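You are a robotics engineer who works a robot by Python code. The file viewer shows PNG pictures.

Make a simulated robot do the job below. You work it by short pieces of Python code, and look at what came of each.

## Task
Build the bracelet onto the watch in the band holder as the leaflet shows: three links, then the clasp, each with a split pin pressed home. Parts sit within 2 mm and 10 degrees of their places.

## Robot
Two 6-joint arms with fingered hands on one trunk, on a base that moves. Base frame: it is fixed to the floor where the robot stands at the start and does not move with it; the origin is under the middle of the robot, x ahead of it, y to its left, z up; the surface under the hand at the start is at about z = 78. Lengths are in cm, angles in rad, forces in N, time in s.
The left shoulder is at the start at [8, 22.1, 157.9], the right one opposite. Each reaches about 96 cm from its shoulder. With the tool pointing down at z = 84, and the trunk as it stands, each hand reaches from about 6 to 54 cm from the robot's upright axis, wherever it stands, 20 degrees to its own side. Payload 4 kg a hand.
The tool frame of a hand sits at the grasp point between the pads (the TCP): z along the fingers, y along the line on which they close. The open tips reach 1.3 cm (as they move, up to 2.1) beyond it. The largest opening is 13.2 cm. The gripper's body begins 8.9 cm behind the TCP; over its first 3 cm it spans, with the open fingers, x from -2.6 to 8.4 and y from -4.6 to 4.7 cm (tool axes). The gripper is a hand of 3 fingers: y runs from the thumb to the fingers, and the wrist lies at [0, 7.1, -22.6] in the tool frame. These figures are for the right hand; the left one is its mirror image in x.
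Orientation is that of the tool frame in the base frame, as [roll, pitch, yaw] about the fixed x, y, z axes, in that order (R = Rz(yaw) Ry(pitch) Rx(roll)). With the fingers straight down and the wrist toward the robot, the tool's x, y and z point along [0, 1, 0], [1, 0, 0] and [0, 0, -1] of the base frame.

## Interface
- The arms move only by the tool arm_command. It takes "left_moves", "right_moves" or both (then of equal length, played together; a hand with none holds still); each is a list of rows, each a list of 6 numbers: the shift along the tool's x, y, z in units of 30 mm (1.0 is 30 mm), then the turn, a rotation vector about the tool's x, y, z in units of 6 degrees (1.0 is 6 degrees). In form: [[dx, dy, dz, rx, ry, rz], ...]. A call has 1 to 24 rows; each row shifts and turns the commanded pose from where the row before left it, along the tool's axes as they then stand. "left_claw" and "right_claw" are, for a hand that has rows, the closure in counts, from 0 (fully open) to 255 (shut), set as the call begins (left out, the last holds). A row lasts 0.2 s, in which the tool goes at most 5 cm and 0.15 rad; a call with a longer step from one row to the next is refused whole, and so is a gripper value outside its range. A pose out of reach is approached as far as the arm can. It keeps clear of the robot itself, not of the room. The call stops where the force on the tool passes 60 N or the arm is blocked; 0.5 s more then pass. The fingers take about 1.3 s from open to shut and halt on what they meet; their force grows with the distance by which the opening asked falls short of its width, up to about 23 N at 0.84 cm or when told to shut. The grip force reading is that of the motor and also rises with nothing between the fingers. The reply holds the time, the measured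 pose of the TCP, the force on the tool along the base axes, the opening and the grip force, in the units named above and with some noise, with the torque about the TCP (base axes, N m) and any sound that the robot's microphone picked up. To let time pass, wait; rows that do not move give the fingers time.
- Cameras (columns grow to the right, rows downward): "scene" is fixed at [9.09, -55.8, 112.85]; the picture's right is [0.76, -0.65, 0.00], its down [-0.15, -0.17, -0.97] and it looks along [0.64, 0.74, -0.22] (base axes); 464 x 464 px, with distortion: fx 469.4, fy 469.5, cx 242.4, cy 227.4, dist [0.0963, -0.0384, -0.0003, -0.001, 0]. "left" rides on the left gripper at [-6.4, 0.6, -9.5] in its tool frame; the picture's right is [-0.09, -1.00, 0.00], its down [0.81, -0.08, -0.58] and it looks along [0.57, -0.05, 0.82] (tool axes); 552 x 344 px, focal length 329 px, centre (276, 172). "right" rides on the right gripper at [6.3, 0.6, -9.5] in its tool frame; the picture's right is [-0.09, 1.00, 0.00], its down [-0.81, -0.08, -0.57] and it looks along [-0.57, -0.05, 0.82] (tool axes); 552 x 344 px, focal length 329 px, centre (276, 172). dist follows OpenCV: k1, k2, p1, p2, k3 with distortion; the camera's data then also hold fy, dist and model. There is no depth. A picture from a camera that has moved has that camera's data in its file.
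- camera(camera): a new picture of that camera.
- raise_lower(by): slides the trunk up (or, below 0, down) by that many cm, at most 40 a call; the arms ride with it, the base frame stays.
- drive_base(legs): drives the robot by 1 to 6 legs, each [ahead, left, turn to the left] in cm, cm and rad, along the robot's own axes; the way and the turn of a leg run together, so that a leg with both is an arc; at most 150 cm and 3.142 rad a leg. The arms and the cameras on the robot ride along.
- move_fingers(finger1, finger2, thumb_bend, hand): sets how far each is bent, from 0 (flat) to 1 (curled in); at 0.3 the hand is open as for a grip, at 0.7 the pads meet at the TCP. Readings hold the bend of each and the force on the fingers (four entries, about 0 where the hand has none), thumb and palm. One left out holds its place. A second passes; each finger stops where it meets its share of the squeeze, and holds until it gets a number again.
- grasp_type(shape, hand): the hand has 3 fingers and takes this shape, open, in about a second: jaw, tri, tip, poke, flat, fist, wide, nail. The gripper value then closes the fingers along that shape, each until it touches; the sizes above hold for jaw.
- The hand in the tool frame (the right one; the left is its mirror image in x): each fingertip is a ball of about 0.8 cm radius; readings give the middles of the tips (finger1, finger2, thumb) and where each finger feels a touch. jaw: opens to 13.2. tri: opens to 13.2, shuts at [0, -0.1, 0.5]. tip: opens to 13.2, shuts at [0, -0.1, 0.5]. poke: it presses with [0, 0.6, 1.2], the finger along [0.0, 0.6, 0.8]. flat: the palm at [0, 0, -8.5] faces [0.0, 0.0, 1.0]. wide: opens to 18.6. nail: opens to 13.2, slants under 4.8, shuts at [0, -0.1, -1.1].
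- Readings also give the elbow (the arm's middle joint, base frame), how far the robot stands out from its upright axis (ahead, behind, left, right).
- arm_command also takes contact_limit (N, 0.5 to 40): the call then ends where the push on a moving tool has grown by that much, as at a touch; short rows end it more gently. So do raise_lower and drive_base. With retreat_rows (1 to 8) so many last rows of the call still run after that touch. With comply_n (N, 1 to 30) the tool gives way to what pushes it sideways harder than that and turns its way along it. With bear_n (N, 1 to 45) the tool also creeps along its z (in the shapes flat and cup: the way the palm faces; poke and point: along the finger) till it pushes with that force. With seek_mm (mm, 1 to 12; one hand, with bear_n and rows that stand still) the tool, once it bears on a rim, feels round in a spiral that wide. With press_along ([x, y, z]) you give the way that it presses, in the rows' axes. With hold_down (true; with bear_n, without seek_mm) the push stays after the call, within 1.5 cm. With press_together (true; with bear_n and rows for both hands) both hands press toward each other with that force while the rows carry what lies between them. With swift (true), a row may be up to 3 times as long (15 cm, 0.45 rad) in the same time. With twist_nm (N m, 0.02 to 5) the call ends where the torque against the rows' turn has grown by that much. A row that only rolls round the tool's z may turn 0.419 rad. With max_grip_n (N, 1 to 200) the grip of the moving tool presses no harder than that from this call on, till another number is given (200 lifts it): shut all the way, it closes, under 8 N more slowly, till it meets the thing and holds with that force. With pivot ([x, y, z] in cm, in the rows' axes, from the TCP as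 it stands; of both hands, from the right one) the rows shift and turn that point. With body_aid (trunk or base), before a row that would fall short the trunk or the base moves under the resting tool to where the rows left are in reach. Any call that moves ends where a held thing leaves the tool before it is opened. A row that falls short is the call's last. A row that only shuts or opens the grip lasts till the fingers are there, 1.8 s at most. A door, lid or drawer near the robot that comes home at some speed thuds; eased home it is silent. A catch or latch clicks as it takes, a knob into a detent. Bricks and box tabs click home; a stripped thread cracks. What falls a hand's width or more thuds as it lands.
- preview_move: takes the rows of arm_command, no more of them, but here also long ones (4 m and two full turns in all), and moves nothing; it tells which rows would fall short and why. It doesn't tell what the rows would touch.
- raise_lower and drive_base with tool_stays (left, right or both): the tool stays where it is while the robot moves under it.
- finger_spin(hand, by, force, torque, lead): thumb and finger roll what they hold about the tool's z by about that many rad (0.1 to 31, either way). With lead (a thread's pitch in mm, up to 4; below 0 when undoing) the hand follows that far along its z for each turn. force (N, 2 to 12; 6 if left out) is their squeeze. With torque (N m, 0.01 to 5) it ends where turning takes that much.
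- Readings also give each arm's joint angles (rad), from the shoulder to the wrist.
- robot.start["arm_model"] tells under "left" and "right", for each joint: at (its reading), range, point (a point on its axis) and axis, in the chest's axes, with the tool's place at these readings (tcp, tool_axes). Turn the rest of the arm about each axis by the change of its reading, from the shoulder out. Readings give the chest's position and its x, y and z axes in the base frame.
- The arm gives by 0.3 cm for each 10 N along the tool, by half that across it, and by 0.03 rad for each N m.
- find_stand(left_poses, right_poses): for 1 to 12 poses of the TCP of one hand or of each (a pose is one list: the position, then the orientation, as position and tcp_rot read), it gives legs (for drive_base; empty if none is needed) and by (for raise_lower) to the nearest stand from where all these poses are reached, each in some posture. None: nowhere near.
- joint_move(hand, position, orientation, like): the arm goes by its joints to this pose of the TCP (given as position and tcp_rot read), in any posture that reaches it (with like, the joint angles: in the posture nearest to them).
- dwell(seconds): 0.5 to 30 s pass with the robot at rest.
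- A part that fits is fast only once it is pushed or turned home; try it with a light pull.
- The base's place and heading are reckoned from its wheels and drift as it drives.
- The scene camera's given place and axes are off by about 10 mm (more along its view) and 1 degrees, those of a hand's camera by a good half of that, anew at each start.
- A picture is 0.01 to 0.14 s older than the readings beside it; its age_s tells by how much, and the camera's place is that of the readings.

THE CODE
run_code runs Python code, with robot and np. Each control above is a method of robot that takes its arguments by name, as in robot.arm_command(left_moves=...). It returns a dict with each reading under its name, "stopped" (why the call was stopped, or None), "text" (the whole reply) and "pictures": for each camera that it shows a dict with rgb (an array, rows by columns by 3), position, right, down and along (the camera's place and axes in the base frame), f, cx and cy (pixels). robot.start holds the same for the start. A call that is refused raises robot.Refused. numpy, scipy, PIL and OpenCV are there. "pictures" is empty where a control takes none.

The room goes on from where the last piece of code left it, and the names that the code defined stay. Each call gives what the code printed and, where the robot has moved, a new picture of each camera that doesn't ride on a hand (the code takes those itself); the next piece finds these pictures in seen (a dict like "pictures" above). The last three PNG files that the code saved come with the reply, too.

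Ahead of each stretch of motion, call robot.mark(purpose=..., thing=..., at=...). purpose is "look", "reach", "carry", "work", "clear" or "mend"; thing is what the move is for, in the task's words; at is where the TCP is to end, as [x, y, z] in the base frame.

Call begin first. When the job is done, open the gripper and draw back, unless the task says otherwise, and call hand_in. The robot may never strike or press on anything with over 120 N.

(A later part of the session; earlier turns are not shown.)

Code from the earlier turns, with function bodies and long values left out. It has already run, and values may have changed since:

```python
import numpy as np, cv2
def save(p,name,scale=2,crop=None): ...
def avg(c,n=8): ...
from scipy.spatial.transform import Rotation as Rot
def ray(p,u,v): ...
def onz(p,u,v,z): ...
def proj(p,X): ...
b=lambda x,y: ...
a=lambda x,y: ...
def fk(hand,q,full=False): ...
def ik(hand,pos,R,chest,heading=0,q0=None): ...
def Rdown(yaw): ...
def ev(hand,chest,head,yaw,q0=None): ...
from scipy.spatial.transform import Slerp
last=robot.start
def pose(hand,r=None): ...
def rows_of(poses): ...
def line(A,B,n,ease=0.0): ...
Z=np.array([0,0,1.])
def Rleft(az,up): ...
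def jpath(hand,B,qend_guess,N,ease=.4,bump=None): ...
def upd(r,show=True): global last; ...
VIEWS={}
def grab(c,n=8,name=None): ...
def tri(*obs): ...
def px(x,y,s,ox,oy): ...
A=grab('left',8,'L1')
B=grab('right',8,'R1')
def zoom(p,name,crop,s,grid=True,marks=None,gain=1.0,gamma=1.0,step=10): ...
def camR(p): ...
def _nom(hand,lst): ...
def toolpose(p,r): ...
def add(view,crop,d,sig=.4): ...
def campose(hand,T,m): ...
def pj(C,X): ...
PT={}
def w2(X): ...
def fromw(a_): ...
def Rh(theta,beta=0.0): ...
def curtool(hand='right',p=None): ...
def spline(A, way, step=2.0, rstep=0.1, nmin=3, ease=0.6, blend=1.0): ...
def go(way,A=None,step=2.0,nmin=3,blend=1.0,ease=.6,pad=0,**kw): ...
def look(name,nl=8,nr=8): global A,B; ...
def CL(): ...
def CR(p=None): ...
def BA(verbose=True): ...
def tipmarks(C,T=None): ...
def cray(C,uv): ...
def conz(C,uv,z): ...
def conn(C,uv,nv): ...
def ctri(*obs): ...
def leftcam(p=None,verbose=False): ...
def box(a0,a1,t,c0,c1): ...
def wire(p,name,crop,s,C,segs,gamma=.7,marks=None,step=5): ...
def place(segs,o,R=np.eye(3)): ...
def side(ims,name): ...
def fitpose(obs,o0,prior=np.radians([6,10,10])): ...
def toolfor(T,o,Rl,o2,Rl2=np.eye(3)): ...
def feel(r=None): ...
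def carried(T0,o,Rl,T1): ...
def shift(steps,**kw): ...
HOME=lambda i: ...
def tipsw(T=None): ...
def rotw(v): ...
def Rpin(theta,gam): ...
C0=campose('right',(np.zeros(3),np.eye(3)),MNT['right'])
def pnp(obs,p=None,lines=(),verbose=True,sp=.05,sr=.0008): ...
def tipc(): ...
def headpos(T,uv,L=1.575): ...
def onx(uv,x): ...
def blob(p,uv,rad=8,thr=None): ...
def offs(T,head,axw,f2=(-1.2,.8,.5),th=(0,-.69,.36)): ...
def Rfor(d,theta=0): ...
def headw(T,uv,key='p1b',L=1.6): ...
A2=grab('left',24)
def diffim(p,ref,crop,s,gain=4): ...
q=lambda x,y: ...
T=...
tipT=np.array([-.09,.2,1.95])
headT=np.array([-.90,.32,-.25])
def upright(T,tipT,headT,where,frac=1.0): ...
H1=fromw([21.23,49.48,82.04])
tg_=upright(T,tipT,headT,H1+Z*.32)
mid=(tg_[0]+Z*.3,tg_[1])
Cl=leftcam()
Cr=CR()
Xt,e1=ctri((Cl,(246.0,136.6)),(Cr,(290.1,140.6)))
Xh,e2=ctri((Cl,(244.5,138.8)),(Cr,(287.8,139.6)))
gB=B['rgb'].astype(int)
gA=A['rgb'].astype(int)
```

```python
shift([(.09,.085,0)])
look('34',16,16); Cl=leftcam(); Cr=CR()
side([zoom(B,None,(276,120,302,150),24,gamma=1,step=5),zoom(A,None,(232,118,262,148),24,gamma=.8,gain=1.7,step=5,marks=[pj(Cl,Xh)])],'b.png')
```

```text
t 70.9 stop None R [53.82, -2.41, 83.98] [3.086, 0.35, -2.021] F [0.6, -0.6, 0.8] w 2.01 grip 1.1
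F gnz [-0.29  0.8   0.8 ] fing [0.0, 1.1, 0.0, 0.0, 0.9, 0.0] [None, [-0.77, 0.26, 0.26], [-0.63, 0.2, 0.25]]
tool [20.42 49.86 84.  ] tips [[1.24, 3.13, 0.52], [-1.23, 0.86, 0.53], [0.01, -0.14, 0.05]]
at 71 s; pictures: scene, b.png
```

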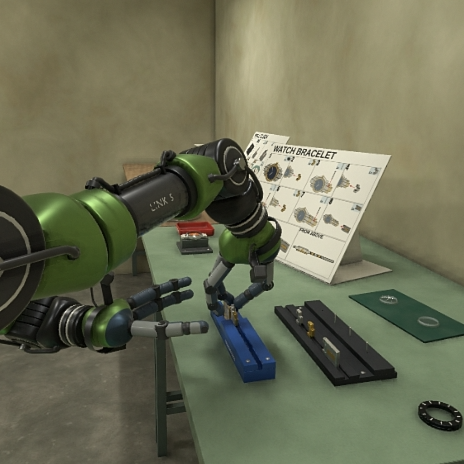

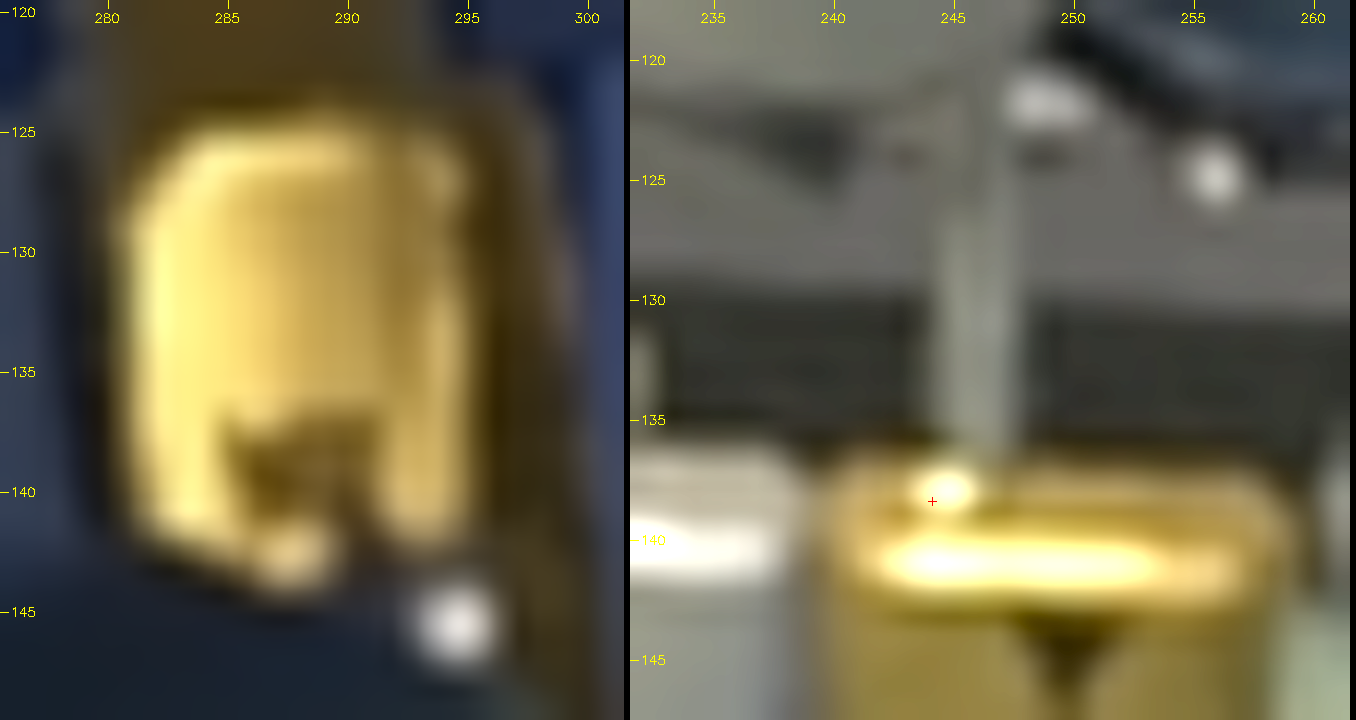

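```python
look('35',16,16); Cl=leftcam(); Cr=CR(); print(B['position']-VIEWS['R33']['position'],VIEWS['R34']['position']-VIEWS['R33']['position'])
side([zoom(B,None,(276,120,302,150),24,gamma=1,step=5),zoom(A,None,(232,118,262,148),24,gamma=.8,gain=1.7,step=5,marks=[pj(Cl,Xh)])],'b.png')
```

```text
tool [20.42 49.86 84.  ] tips [[1.24, 3.13, 0.52], [-1.23, 0.86, 0.53], [0.01, -0.14, 0.05]]
[ 0.01  0.   -0.02] [ 0.01  0.   -0.02]
at 71 s; pictures: b.png
```

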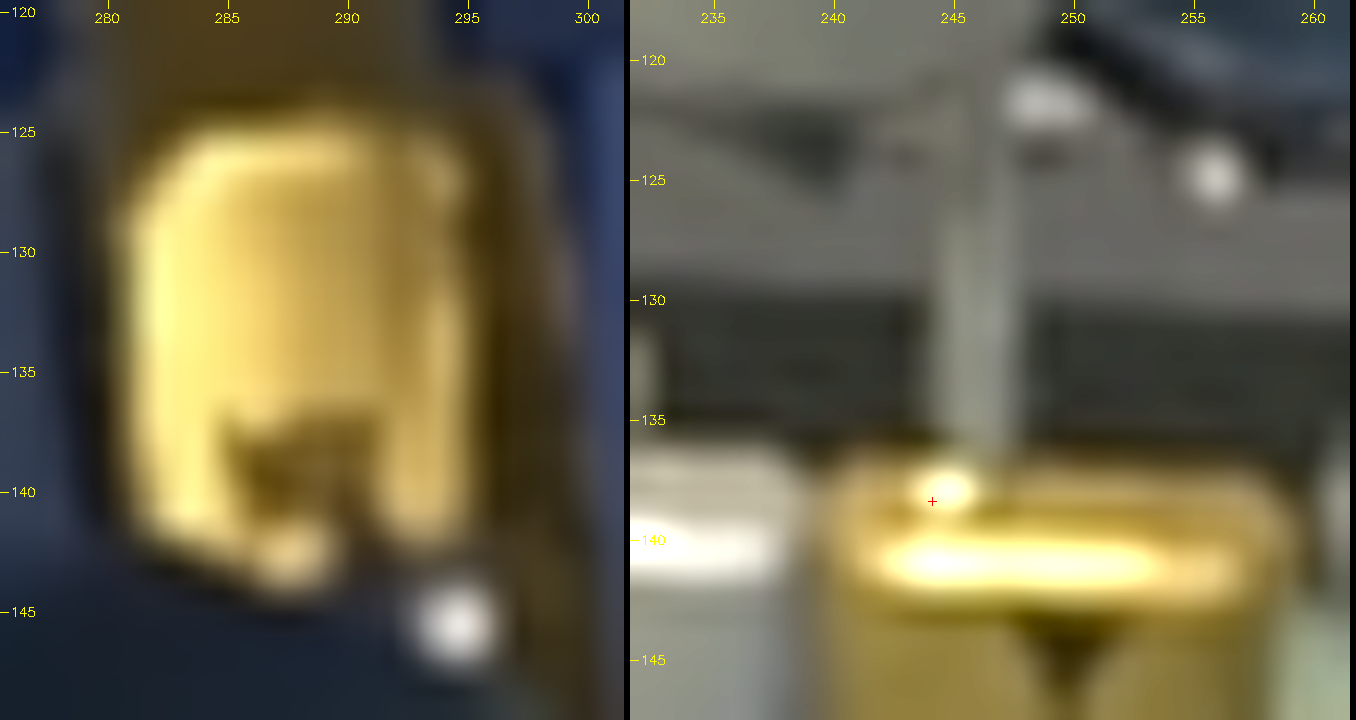

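```python
shift([(0,0,0),(0,0,0)])
look('36',16,16); Cl=leftcam(); Cr=CR(); print(w2(B['position']-VIEWS['R33']['position']))
side([zoom(B,None,(276,120,302,150),24,gamma=1,step=5),zoom(A,None,(232,118,262,148),24,gamma=.8,gain=1.7,step=5,marks=[pj(Cl,Xh)])],'b.png')
```

```text
t 71.4 stop None R [53.84, -2.39, 83.98] [3.086, 0.35, -2.021] F [0.3, -1.1, -0.7] w 2.01 grip 1.1
F gnz [-0.14  0.01  0.24] fing [0.0, 1.0, 0.0, 0.0, 1.0, 0.0] [None, [-0.84, 0.38, 0.19], [-0.61, 0.22, 0.21]]
tool [20.39 49.88 83.95] tips [[1.24, 3.13, 0.52], [-1.23, 0.86, 0.53], [0.01, -0.14, 0.05]]
[-0.08662772  0.05094741 -0.11      ]
at 71 s; pictures: scene, b.png
```

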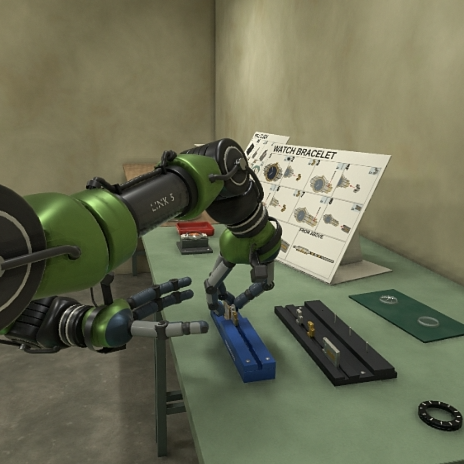

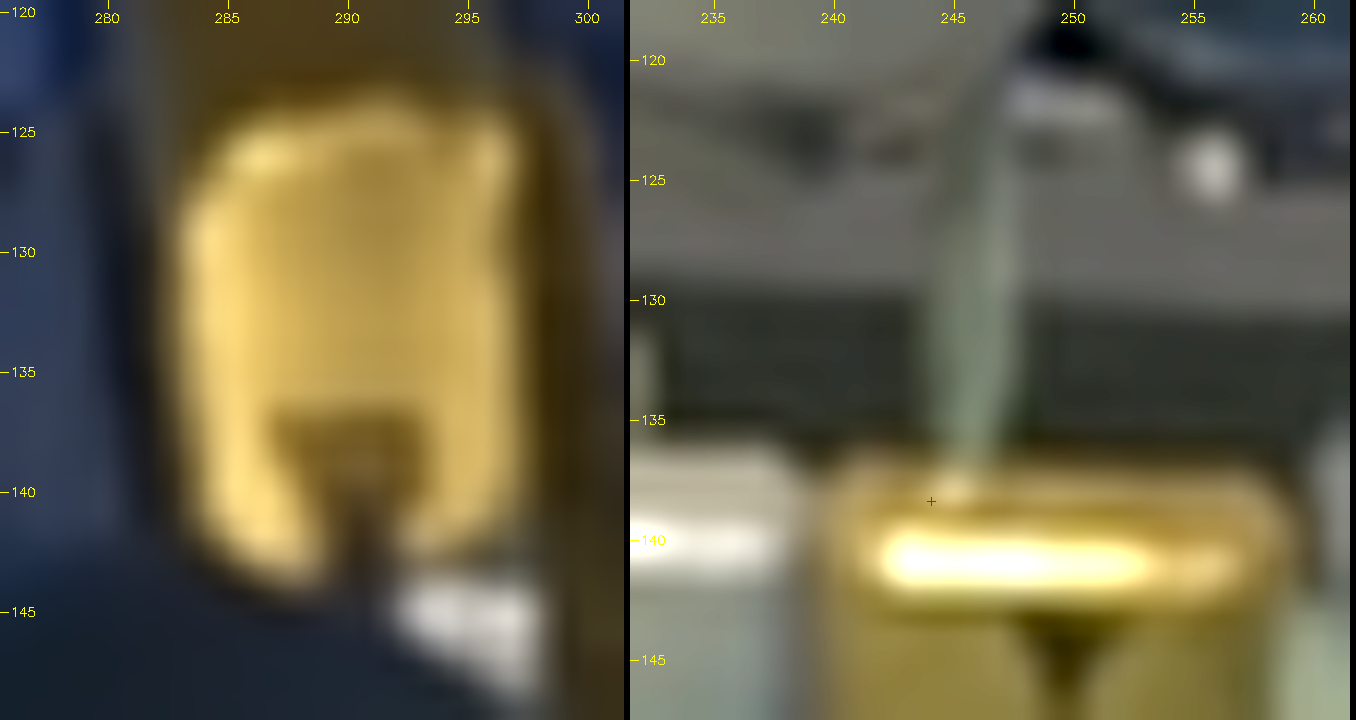

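```python
robot.mark(purpose='work',thing='first split pin',at=[float(x) for x in B['tool'][0]-Z*1.0])
shift([(.06,0,-.03),(0,0,-.09),(0,0,-.1),(0,0,-.1),(0,0,-.1),(0,0,0),(0,0,0)],contact_limit=1.5)
look('37',8,8); Cl=leftcam(); Cr=CR()
side([zoom(B,None,(272,120,312,200),11,gamma=.9,step=5),zoom(A,None,(228,112,268,156),20,gamma=.8,gain=1.7,step=5,marks=[pj(Cl,Xh)])],'b.png')
```

```text
t 73.0 stop None R [53.94, -2.08, 83.44] [3.086, 0.35, -2.021] F [0.7, 0.3, 0.0] w 2.01 grip 1.0
F gnz [0.37 0.3  0.04] fing [0.0, 1.1, 0.0, 0.0, 1.0, 0.0] [None, [-0.79, 0.41, 0.36], [-0.59, 0.17, 0.3]]
tool [20.7  49.89 83.47] tips [[1.24, 3.13, 0.52], [-1.23, 0.86, 0.53], [0.01, -0.14, 0.05]]
at 73 s; pictures: scene, b.png
```

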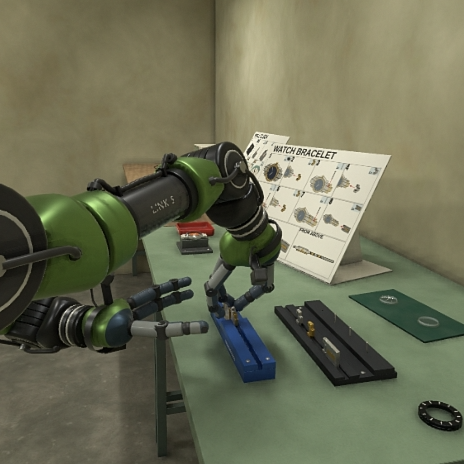

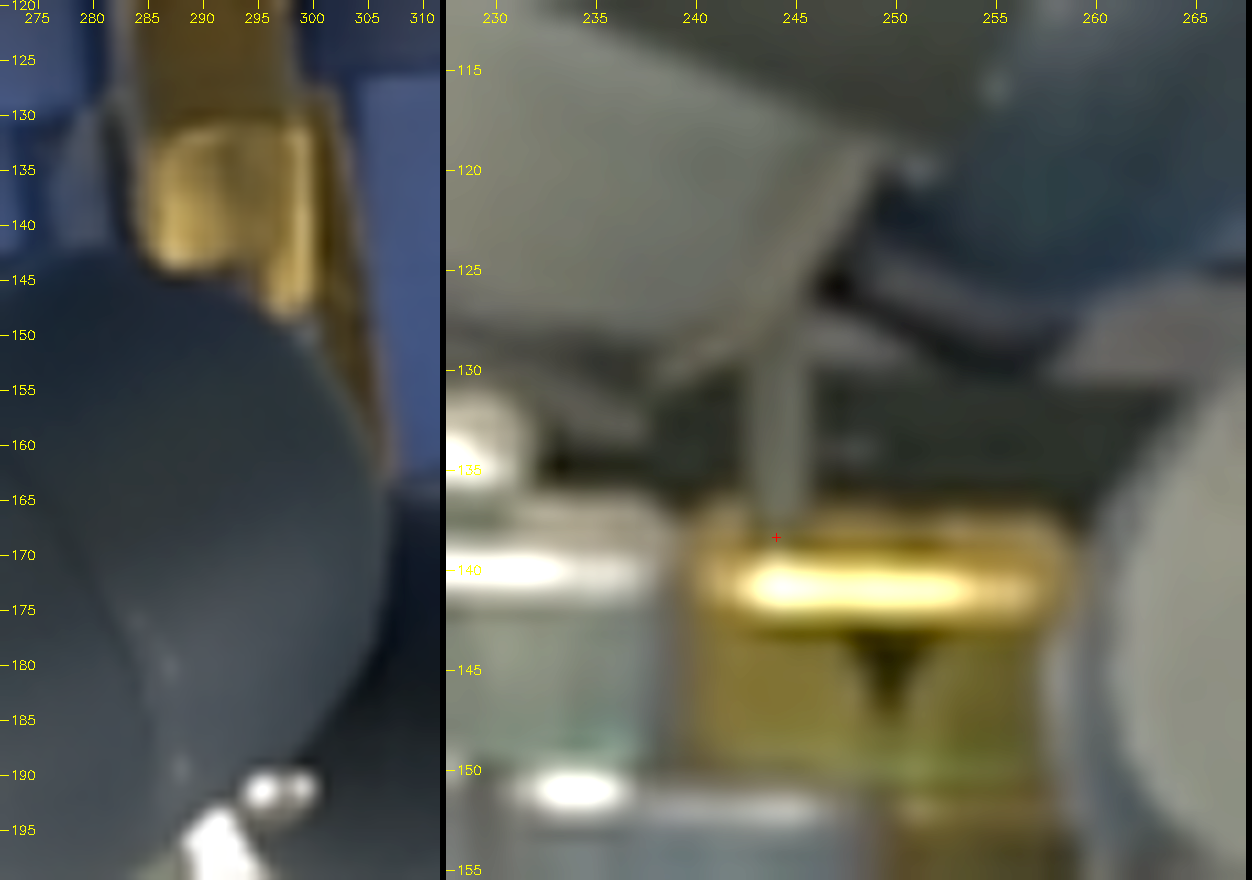

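```python
shift([(0,0,-.1)]*5+[(0,0,0),(0,0,0)],contact_limit=1.2)
look('38',8,8); Cl=leftcam(); Cr=CR()
side([zoom(B,None,(272,120,312,200),11,gamma=.9,step=5),zoom(A,None,(228,112,278,160),18,gamma=.8,gain=1.7,step=5,marks=[pj(Cl,Xh)])],'b.png')
```

```text
t 74.6 stop None R [53.8, -2.11, 83.21] [3.086, 0.35, -2.021] F [0.6, 0.1, 0.8] w 1.98 grip 1.4
F gnz [-0.22 -0.35  0.81] fing [0.1, 1.1, 0.1, 0.0, 1.1, 0.0] [None, [-0.84, 0.42, 0.25], [-0.61, 0.21, 0.3]]
tool [20.52 49.77 83.23] tips [[1.24, 3.13, 0.52], [-1.23, 0.86, 0.53], [0.01, -0.14, 0.05]]
at 75 s; pictures: scene, b.png
```

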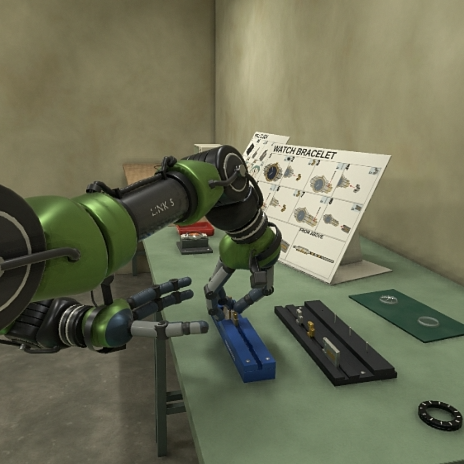

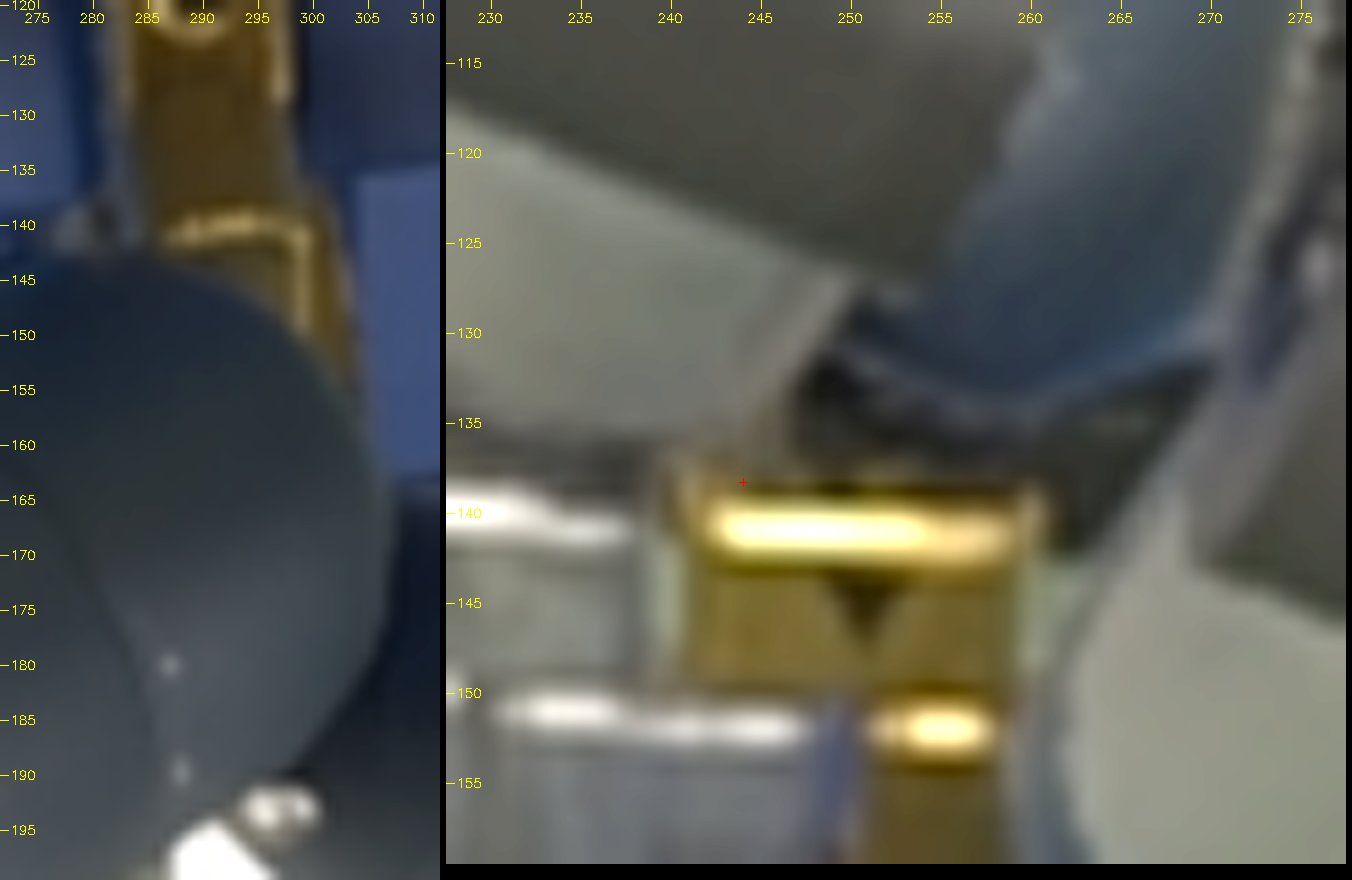

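```python
robot.mark(purpose='clear',thing='first split pin',at=[float(x) for x in B['tool'][0]+Z*2])
r=upd(robot.move_fingers(hand='right',finger2=0.66,thumb_bend=0.68)); feel()
look('39',8,8); Cl=leftcam(); Cr=CR()
side([zoom(B,None,(262,120,332,210),10,gamma=.8,step=5),zoom(A,None,(222,100,278,160),14,gamma=.8,gain=1.7,step=5,marks=[pj(Cl,Xh)])],'b.png')
print(tipsw().round(2))
```

```text
t 75.5 stop None R [53.81, -2.1, 83.2] [3.086, 0.35, -2.021] F [0.6, 0.5, 0.5] w 3.07 grip 0.1
F gnz [-0.02 -0.   -0.2 ] fing [0.0, 0.0, 0.1, 0.1, 0.0, 0.1] None
tool [20.54 49.78 83.22] tips [[1.24, 3.13, 0.52], [-1.11, 1.37, 0.49], [-0.09, -1.45, 0.44]]
[[19.55 46.6  82.47]
 [21.75 48.4  83.21]
 [20.78 51.2  82.76]]
at 76 s; pictures: scene, b.png
```

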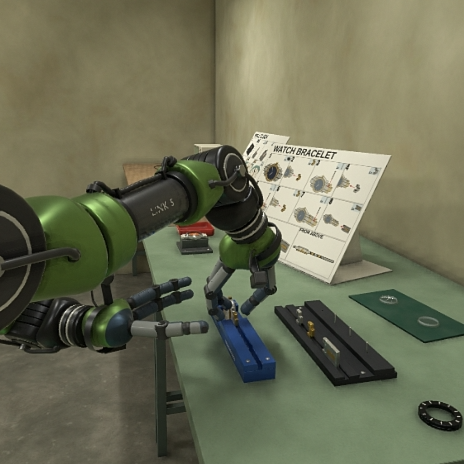

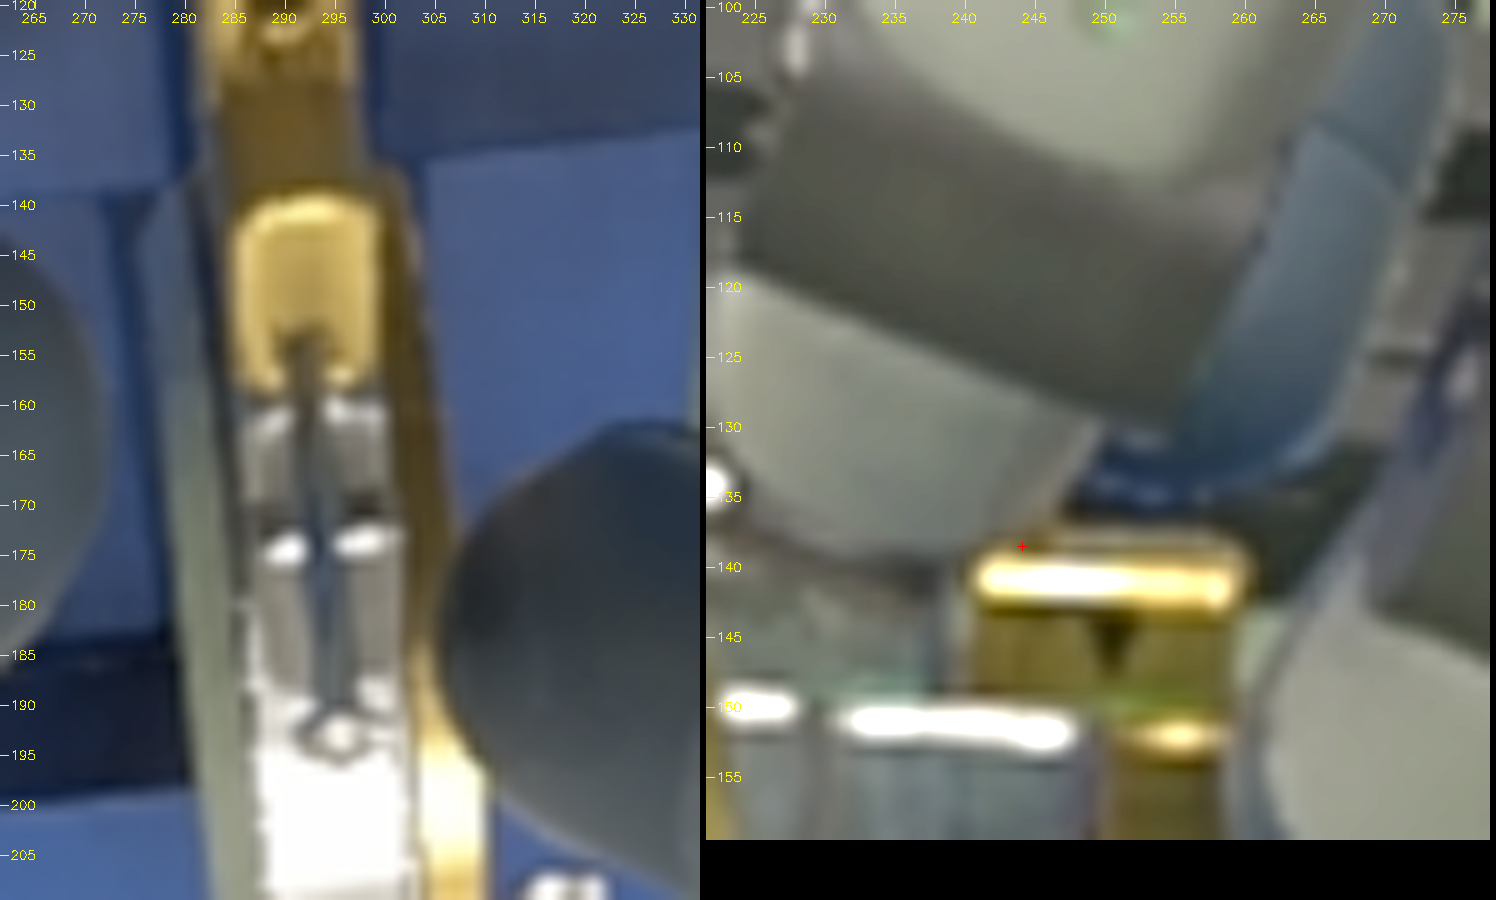

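```python
T=B['tool']; CLP=210; THP=np.array([0,-2.0,.39])
RPR=Rfor([0,np.sin(np.radians(22)),np.cos(np.radians(22))],0)
hov=fromw([21.12,49.5,85.25])-RPR@THP
ch=np.array(last['chest position'])
for dz in (0,-2.6):
    q_,e,m=ik('right',hov+Z*dz,RPR,ch,0,last['right_joint angles']); pts=fk('right',q_,True)[2]
    print(q_.round(2),round(e,2),round(m,2),'elbow',w2(pts[3]+ch).round(0),'wrist',w2(pts[5]+ch).round(0),[w2(hov+Z*dz+RPR@np.array(t)).round(1) for t in [(1.2,1.95,.52),(-1.2,1.95,.52)]])
print('left cam',w2(Cl[0]).round(1))
Rm=Slerp([0,1],Rot.from_matrix([T[1],RPR]))(.45).as_matrix()
pp=spline(T,[(T[0]+Z*1.7,Rm),(hov,RPR)],step=.45,blend=.9,nmin=7)
for p_,R_ in pp: print([w2(p_+R_@np.array(t)).round(1) for t in [(-1.2,1.95,.52),THP]])
print(robot.preview_move(right_moves=rows_of(pp))['text'])
```

```text
[-0.73  0.08  0.    1.57 -1.02 -1.26 -1.85] 0.0 0.75 elbow [-10.  19. 104.] wrist [ 21.  32. 103.] [array([19.9, 45.9, 83.6]), array([22.3, 45.9, 83.6])]
[-0.73  0.09  0.    1.49 -1.04 -1.22 -1.78] 0.0 0.79 elbow [-10.  19. 104.] wrist [ 21.  32. 101.] [array([19.9, 45.9, 81. ]), array([22.3, 45.9, 81. ])]
left cam [20.7 31.2 89.4]
[array([21.8, 47.8, 83.2]), array([20.7, 51.8, 82.7])]
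[array([21.8, 47.8, 83.4]), array([20.7, 51.8, 83. ])]
[array([21.9, 47.8, 83.6]), array([20.6, 51.8, 83.5])]
[array([21.9, 47.9, 83.9]), array([20.6, 51.8, 84.1])]
[array([21.9, 47.7, 84.2]), array([20.6, 51.6, 84.6])]
[array([22. , 47.2, 84.2]), array([20.7, 51.1, 84.9])]
[array([22.1, 46.8, 84. ]), array([20.9, 50.6, 85. ])]
[array([22.2, 46.4, 83.8]), array([21. , 50.1, 85.1])]
[array([22.3, 46.1, 83.7]), array([21.1, 49.7, 85.2])]
[array([22.3, 45.9, 83.6]), array([21.1, 49.5, 85.2])]
every row is in reach
right fingertips at the last pose, as now bent (base frame): [[49.1, -0.6, 83.1], [51.6, 0.9, 83.8], [53.4, -1.3, 84.8]]
at 76 s; pictures: scene
```

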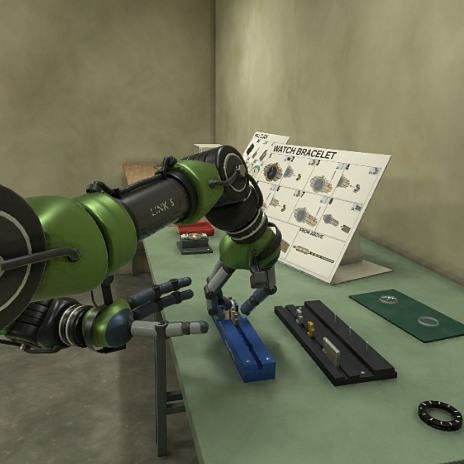

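```python
robot.mark(purpose='reach',thing='first split pin',at=[float(x) for x in hov])
r=upd(robot.arm_command(right_moves=rows_of(pp)+[[0.]*6],right_claw=CLP)); feel()
look('40',8,8); Cl=leftcam(verbose=True); Cr=CR(); print(tipsw().round(2))
zoom(B,'a.png',(0,0,552,344),2.5,step=50,gamma=.8,marks=[pj(Cr,PT[k]) for k in PT])
zoom(A,'b.png',(180,40,320,180),7,gamma=.7,marks=tipmarks(Cl)+[pj(Cl,Xh)])
```

```text
t 77.9 stop None R [52.06, -0.73, 84.76] [-2.757, 0.0, -2.005] F [-0.1, 0.5, 0.3] w 2.16 grip 0.1
F gnz [ 0.41 -0.3   0.3 ] fing [0.0, 0.0, 0.1, 0.0, 0.0, 0.0] None
tool [21.16 47.62 84.79] tips [[1.18, 2.07, 0.49], [-1.21, 1.91, 0.52], [0.02, -1.98, 0.5]]
15 [ 0.0341 -0.0462 -0.1163  0.     -0.0018  0.0002] 0.07761818097205264
[[19.98 45.88 83.56]
 [22.37 46.04 83.59]
 [21.13 49.64 85.07]]
at 78 s; pictures: scene, a.png, b.png
```

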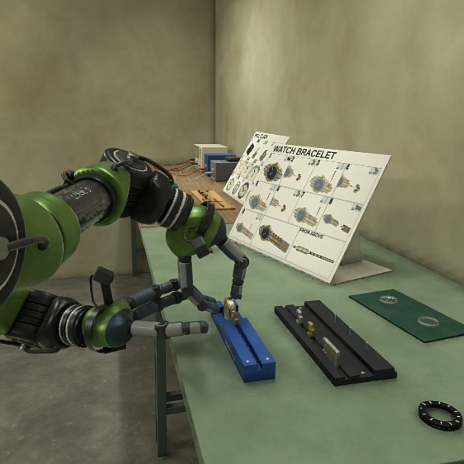

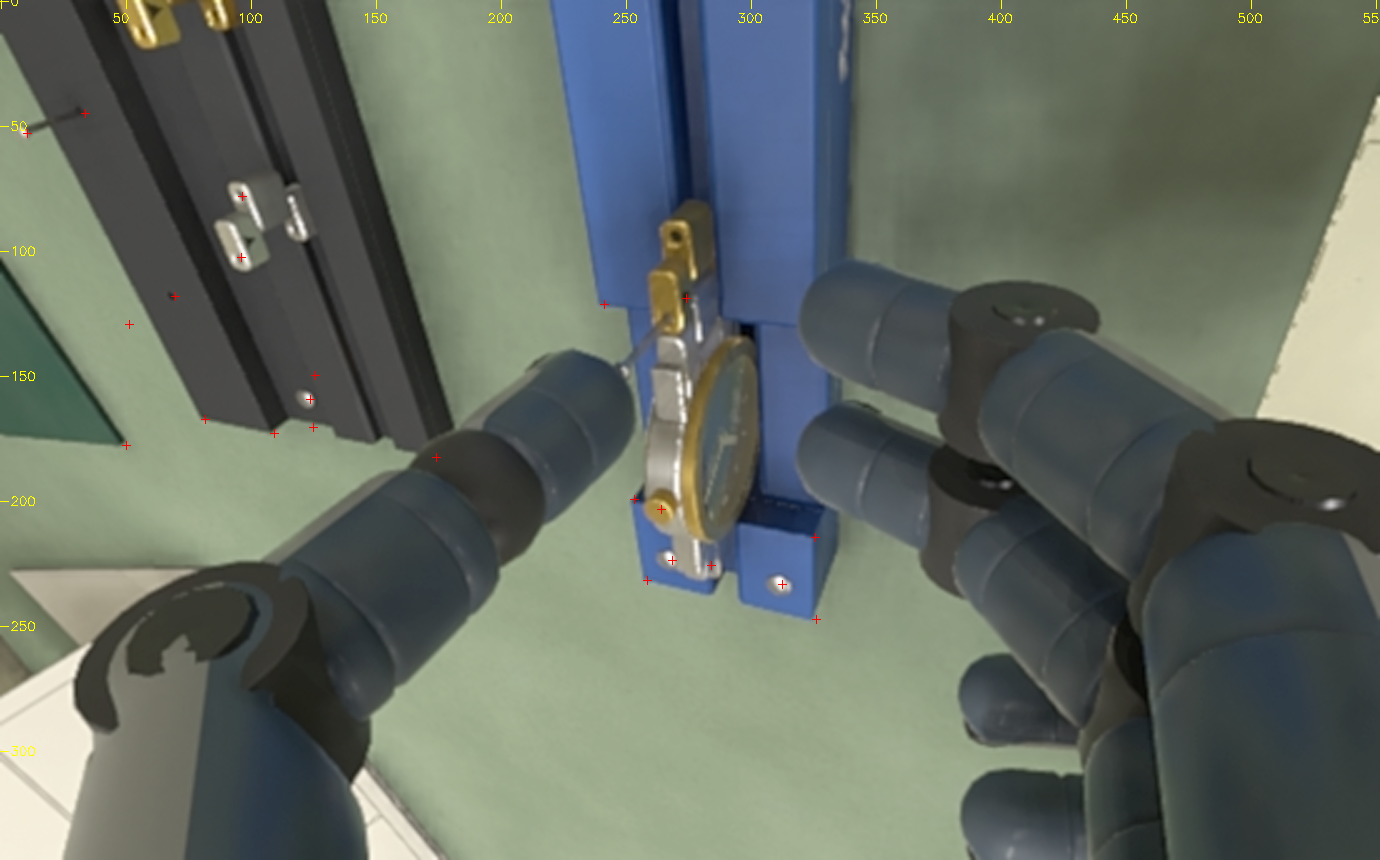

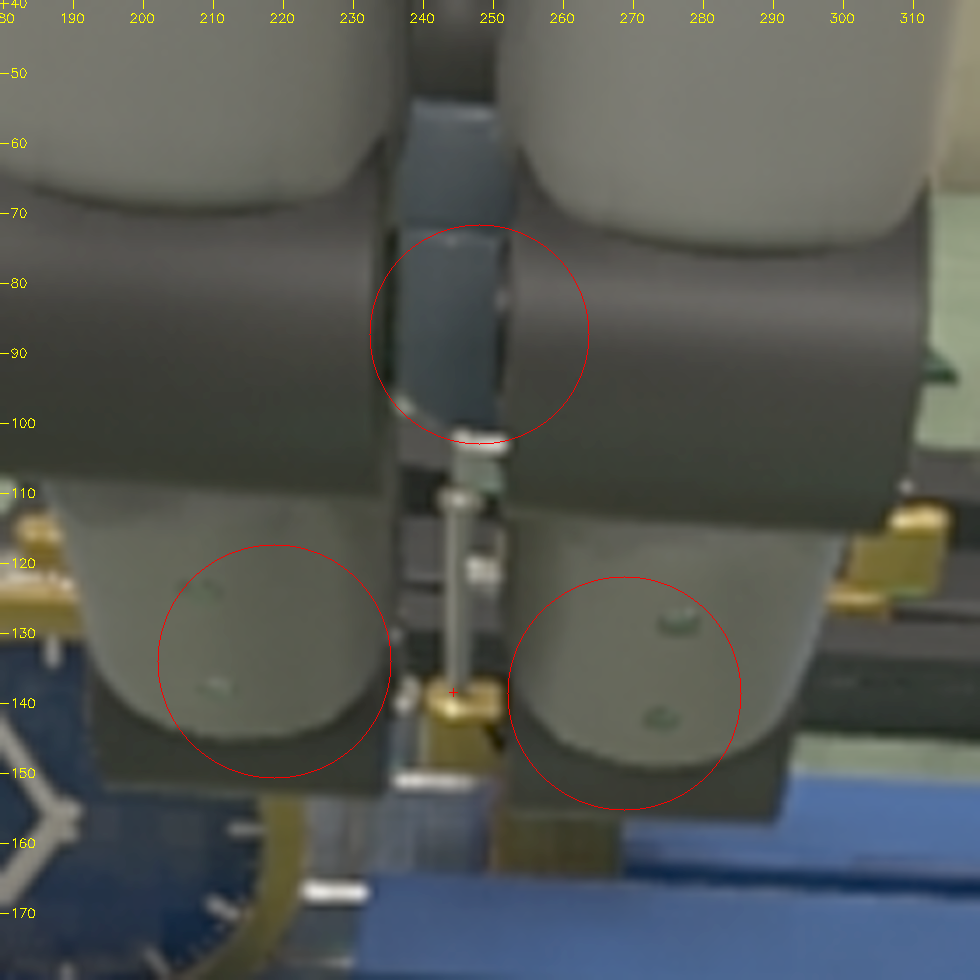

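```python
zoom(B,'a.png',(225,100,335,255),6,gamma=.8,step=10,marks=tipc())
q=lambda x,y: px(x,y,2.5,0,0)
T=pnp([('hsFL',q(779,584)),('hsBL',q(668,559)),('crown',q(658,509)),('hFL',q(813,618)),('tsL',q(306,399)),('hnB2',q(600,304))]); Cr=CR()
Xp,e=ctri((Cl,(245.2,110.8)),(Cr,(248.3,147.6))); print(w2(Xp).round(2),e,w2(T[0]+T[1]@THP).round(2))
```

```text
pnp shift [ 0.004 -0.05  -0.031] res px [-0.2 -0.   0.2  0.3 -0.5 -0.2  0.1  0.4  0.4 -0.2  0.3 -0.2]
[21.24 49.54 83.74] [0.0, 0.0] [21.16 49.57 85.14]
at 78 s; pictures: a.png
```

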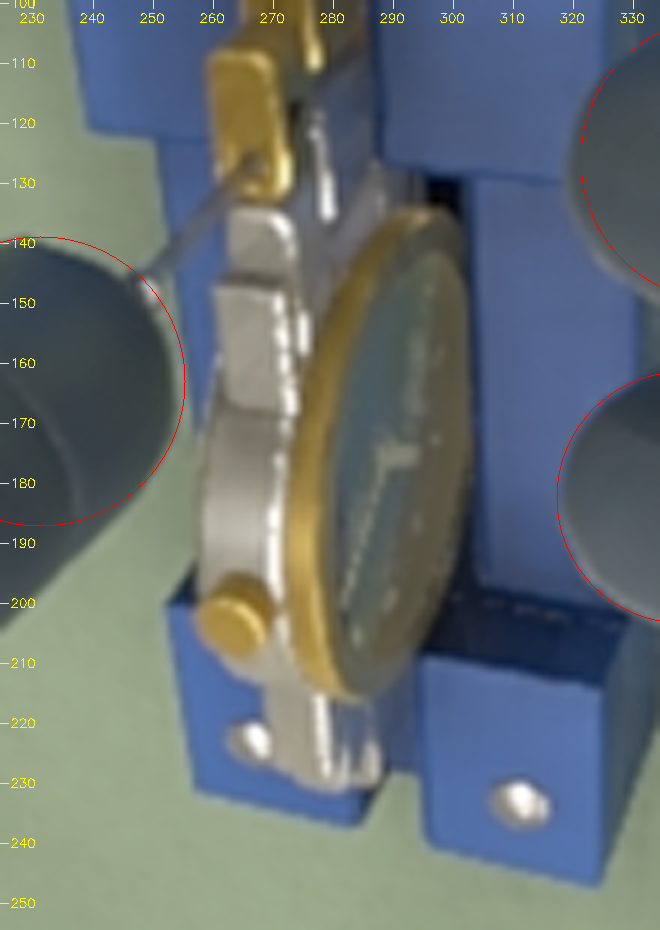

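```python
robot.mark(purpose='work',thing='first split pin',at=[float(x) for x in T[0]-Z*2.3])
shift([(.03,0,-.2),(0,0,-.2)]+[(0,0,-.12)]*6+[(0,0,0)]*2,contact_limit=8)
look('41',6,6); Cl=leftcam(); Cr=CR(); print(tipsw().round(2))
side([zoom(B,None,(215,105,305,200),9,gamma=.8,step=10),zoom(A,None,(225,85,275,165),11,gamma=.7,step=5)],'b.png')
```

```text
t 80.5 stop None R [52.07, -0.69, 83.85] [-2.755, -0.001, -2.002] F [0.6, 0.1, 3.7] w 2.26 grip 0.1
F gnz [ 0.19 -0.03  2.68] fing [0.1, 0.0, 0.1, 0.1, 3.1, 0.0] [None, None, [0.01, -1.75, 1.16]]
tool [21.21 47.58 83.86] tips [[1.18, 2.07, 0.49], [-1.21, 1.91, 0.52], [-0.05, -2.16, 0.41]]
[[20.03 45.84 82.62]
 [22.42 46.   82.65]
 [21.26 49.73 84.29]]
at 80 s; pictures: scene, b.png
```

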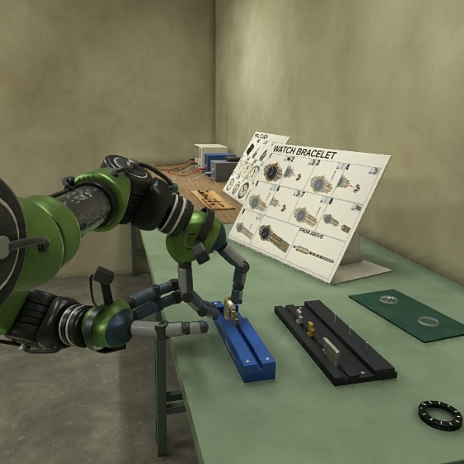

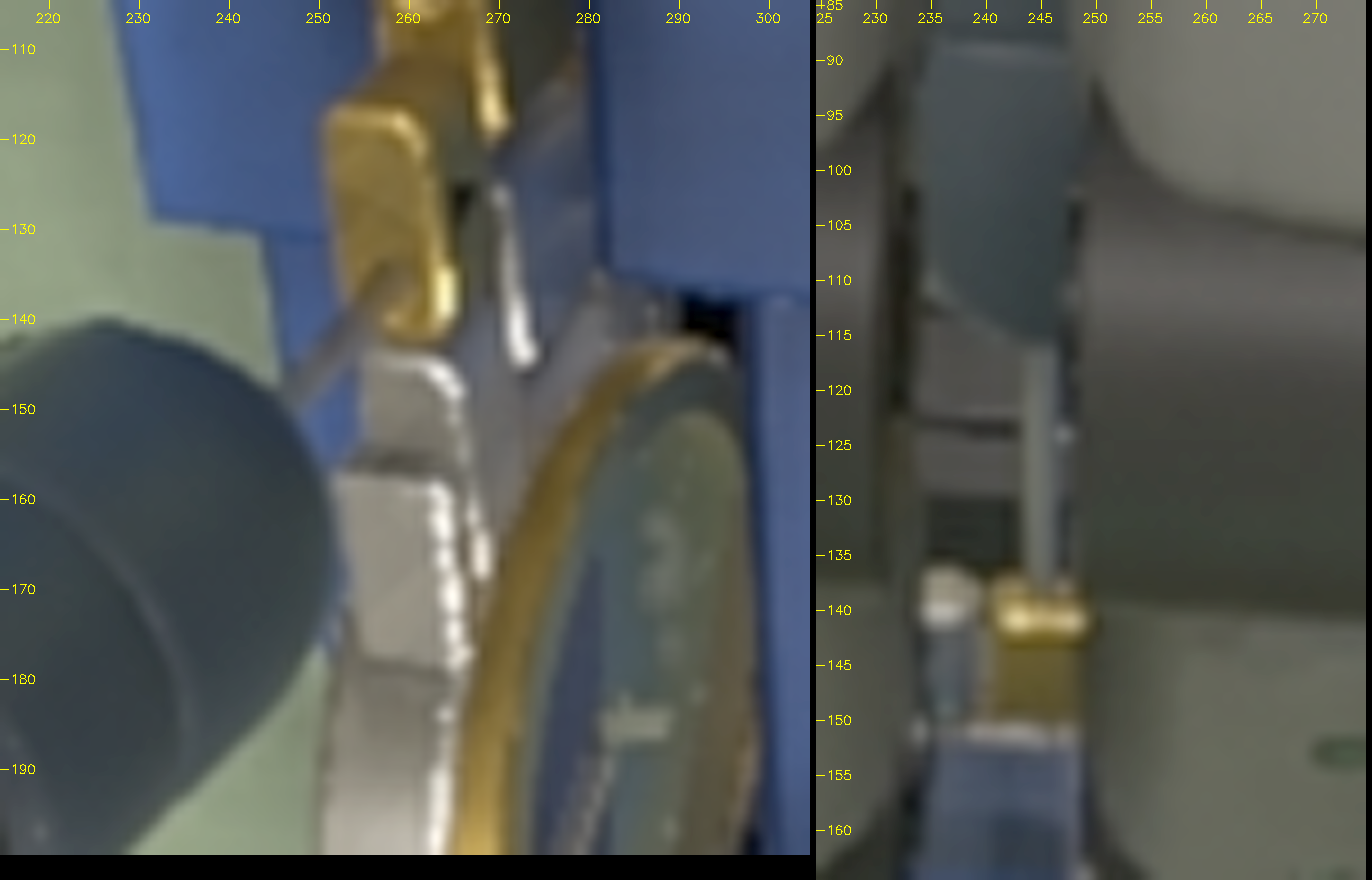

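```python
shift([(0,-.02,-.12)]*6+[(0,0,0)]*2,contact_limit=10)
look('42',6,6); Cl=leftcam(); Cr=CR(); print(tipsw().round(2))
side([zoom(B,None,(215,105,305,200),9,gamma=.8,step=10),zoom(A,None,(225,85,275,165),11,gamma=.7,step=5)],'b.png')
```

```text
t 82.2 stop None R [52.04, -0.55, 83.01] [-2.753, -0.001, -2.002] F [0.3, -0.5, 3.8] w 2.43 grip 0.0
F gnz [-0.3   0.11  5.17] fing [0.0, 0.1, 0.1, 0.0, 4.9, 0.0] [None, None, [-0.04, -1.77, 0.99]]
tool [21.26 47.54 83.01] tips [[1.18, 2.07, 0.49], [-1.21, 1.91, 0.52], [0.03, -2.08, 0.31]]
[[20.08 45.81 81.77]
 [22.47 45.97 81.8 ]
 [21.23 49.58 83.51]]
at 82 s; pictures: scene, b.png
```

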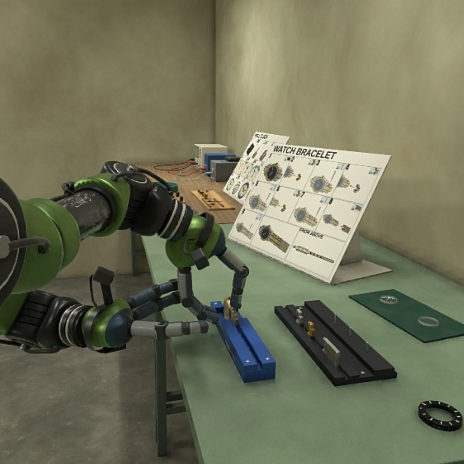

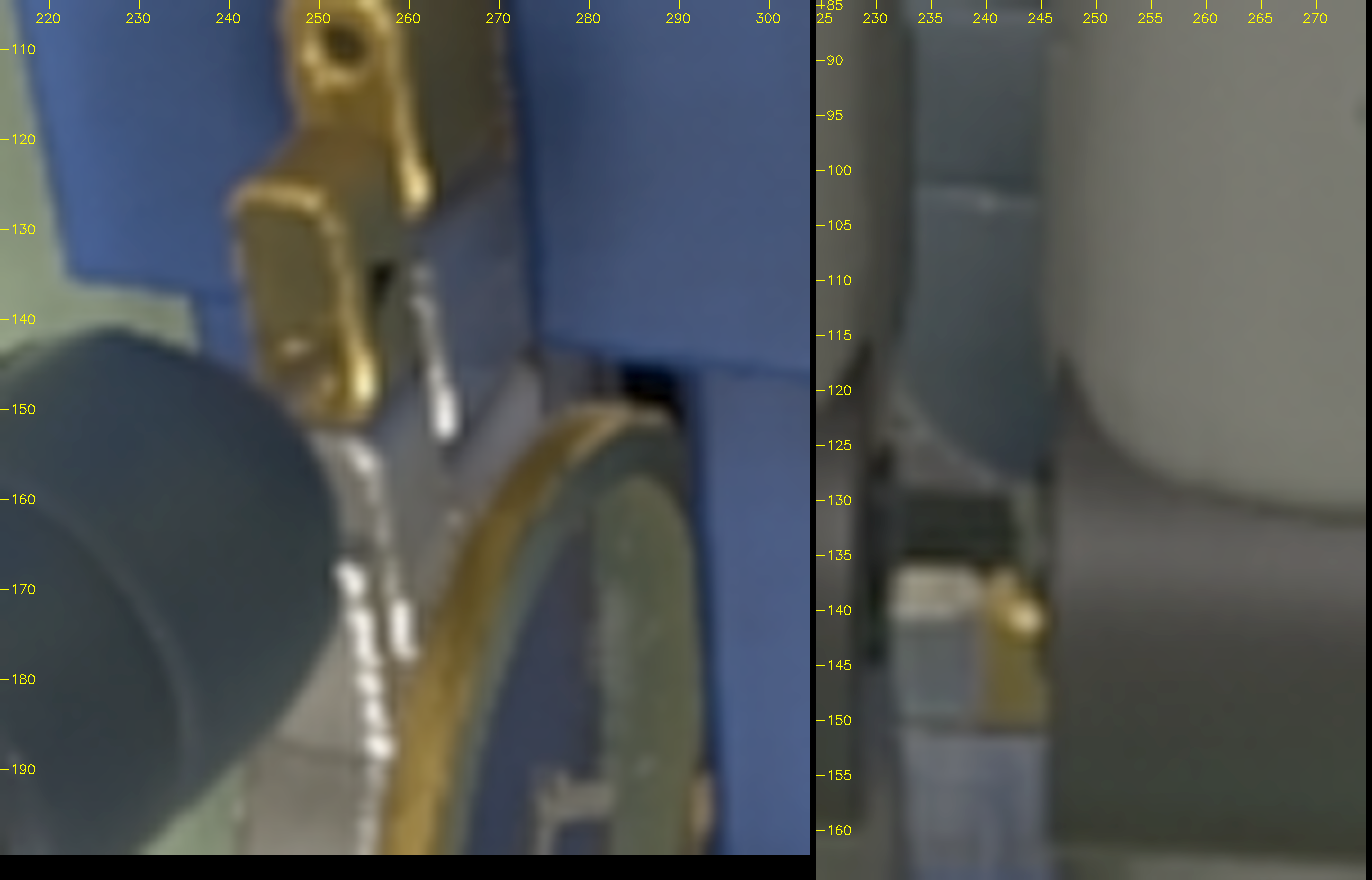

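```python
shift([(-.04,0,-.15)]*2+[(0,-.01,-.15)]*4+[(0,0,0)]*2,contact_limit=20)
print(tipsw(curtool()).round(2))
shift([(0,0,-.12)]*6+[(0,0,0)]*2,contact_limit=14)
look('43',6,6); Cl=leftcam(); Cr=CR(); print(tipsw().round(2))
side([zoom(B,None,(205,105,295,200),9,gamma=.8,step=10),zoom(A,None,(225,85,275,165),11,gamma=.7,step=5)],'b.png')
```

```text
t 84.5 stop None R [51.8, -0.74, 82.21] [-2.755, -0.002, -2.003] F [0.0, 0.5, 3.6] w 2.27 grip 0.1
['heard: snap']
F gnz [0.24 0.35 4.01] fing [0.1, 0.0, 0.0, 0.1, 3.6, 0.1] [None, None, [-0.13, -1.94, 0.91]]
[[19.9  45.7  80.98]
 [22.29 45.86 81.01]
 [21.15 49.42 82.58]]
t 86.2 stop None R [51.83, -0.36, 81.88] [-2.746, 0.002, -2.003] F [-0.1, 0.0, 13.6] w 2.38 grip 0.0
F gnz [ 0.15 -1.41 12.81] fing [0.0, 0.1, 0.0, 0.0, 12.7, 0.1] [None, None, [-0.03, -2.02, 0.75]]
tool [21.36 47.29 81.95] tips [[1.18, 2.07, 0.49], [-1.21, 1.91, 0.52], [0.02, -2.06, 0.31]]
[[20.19 45.57 80.7 ]
 [22.58 45.73 80.73]
 [21.34 49.31 82.45]]
at 86 s; pictures: scene, b.png
```

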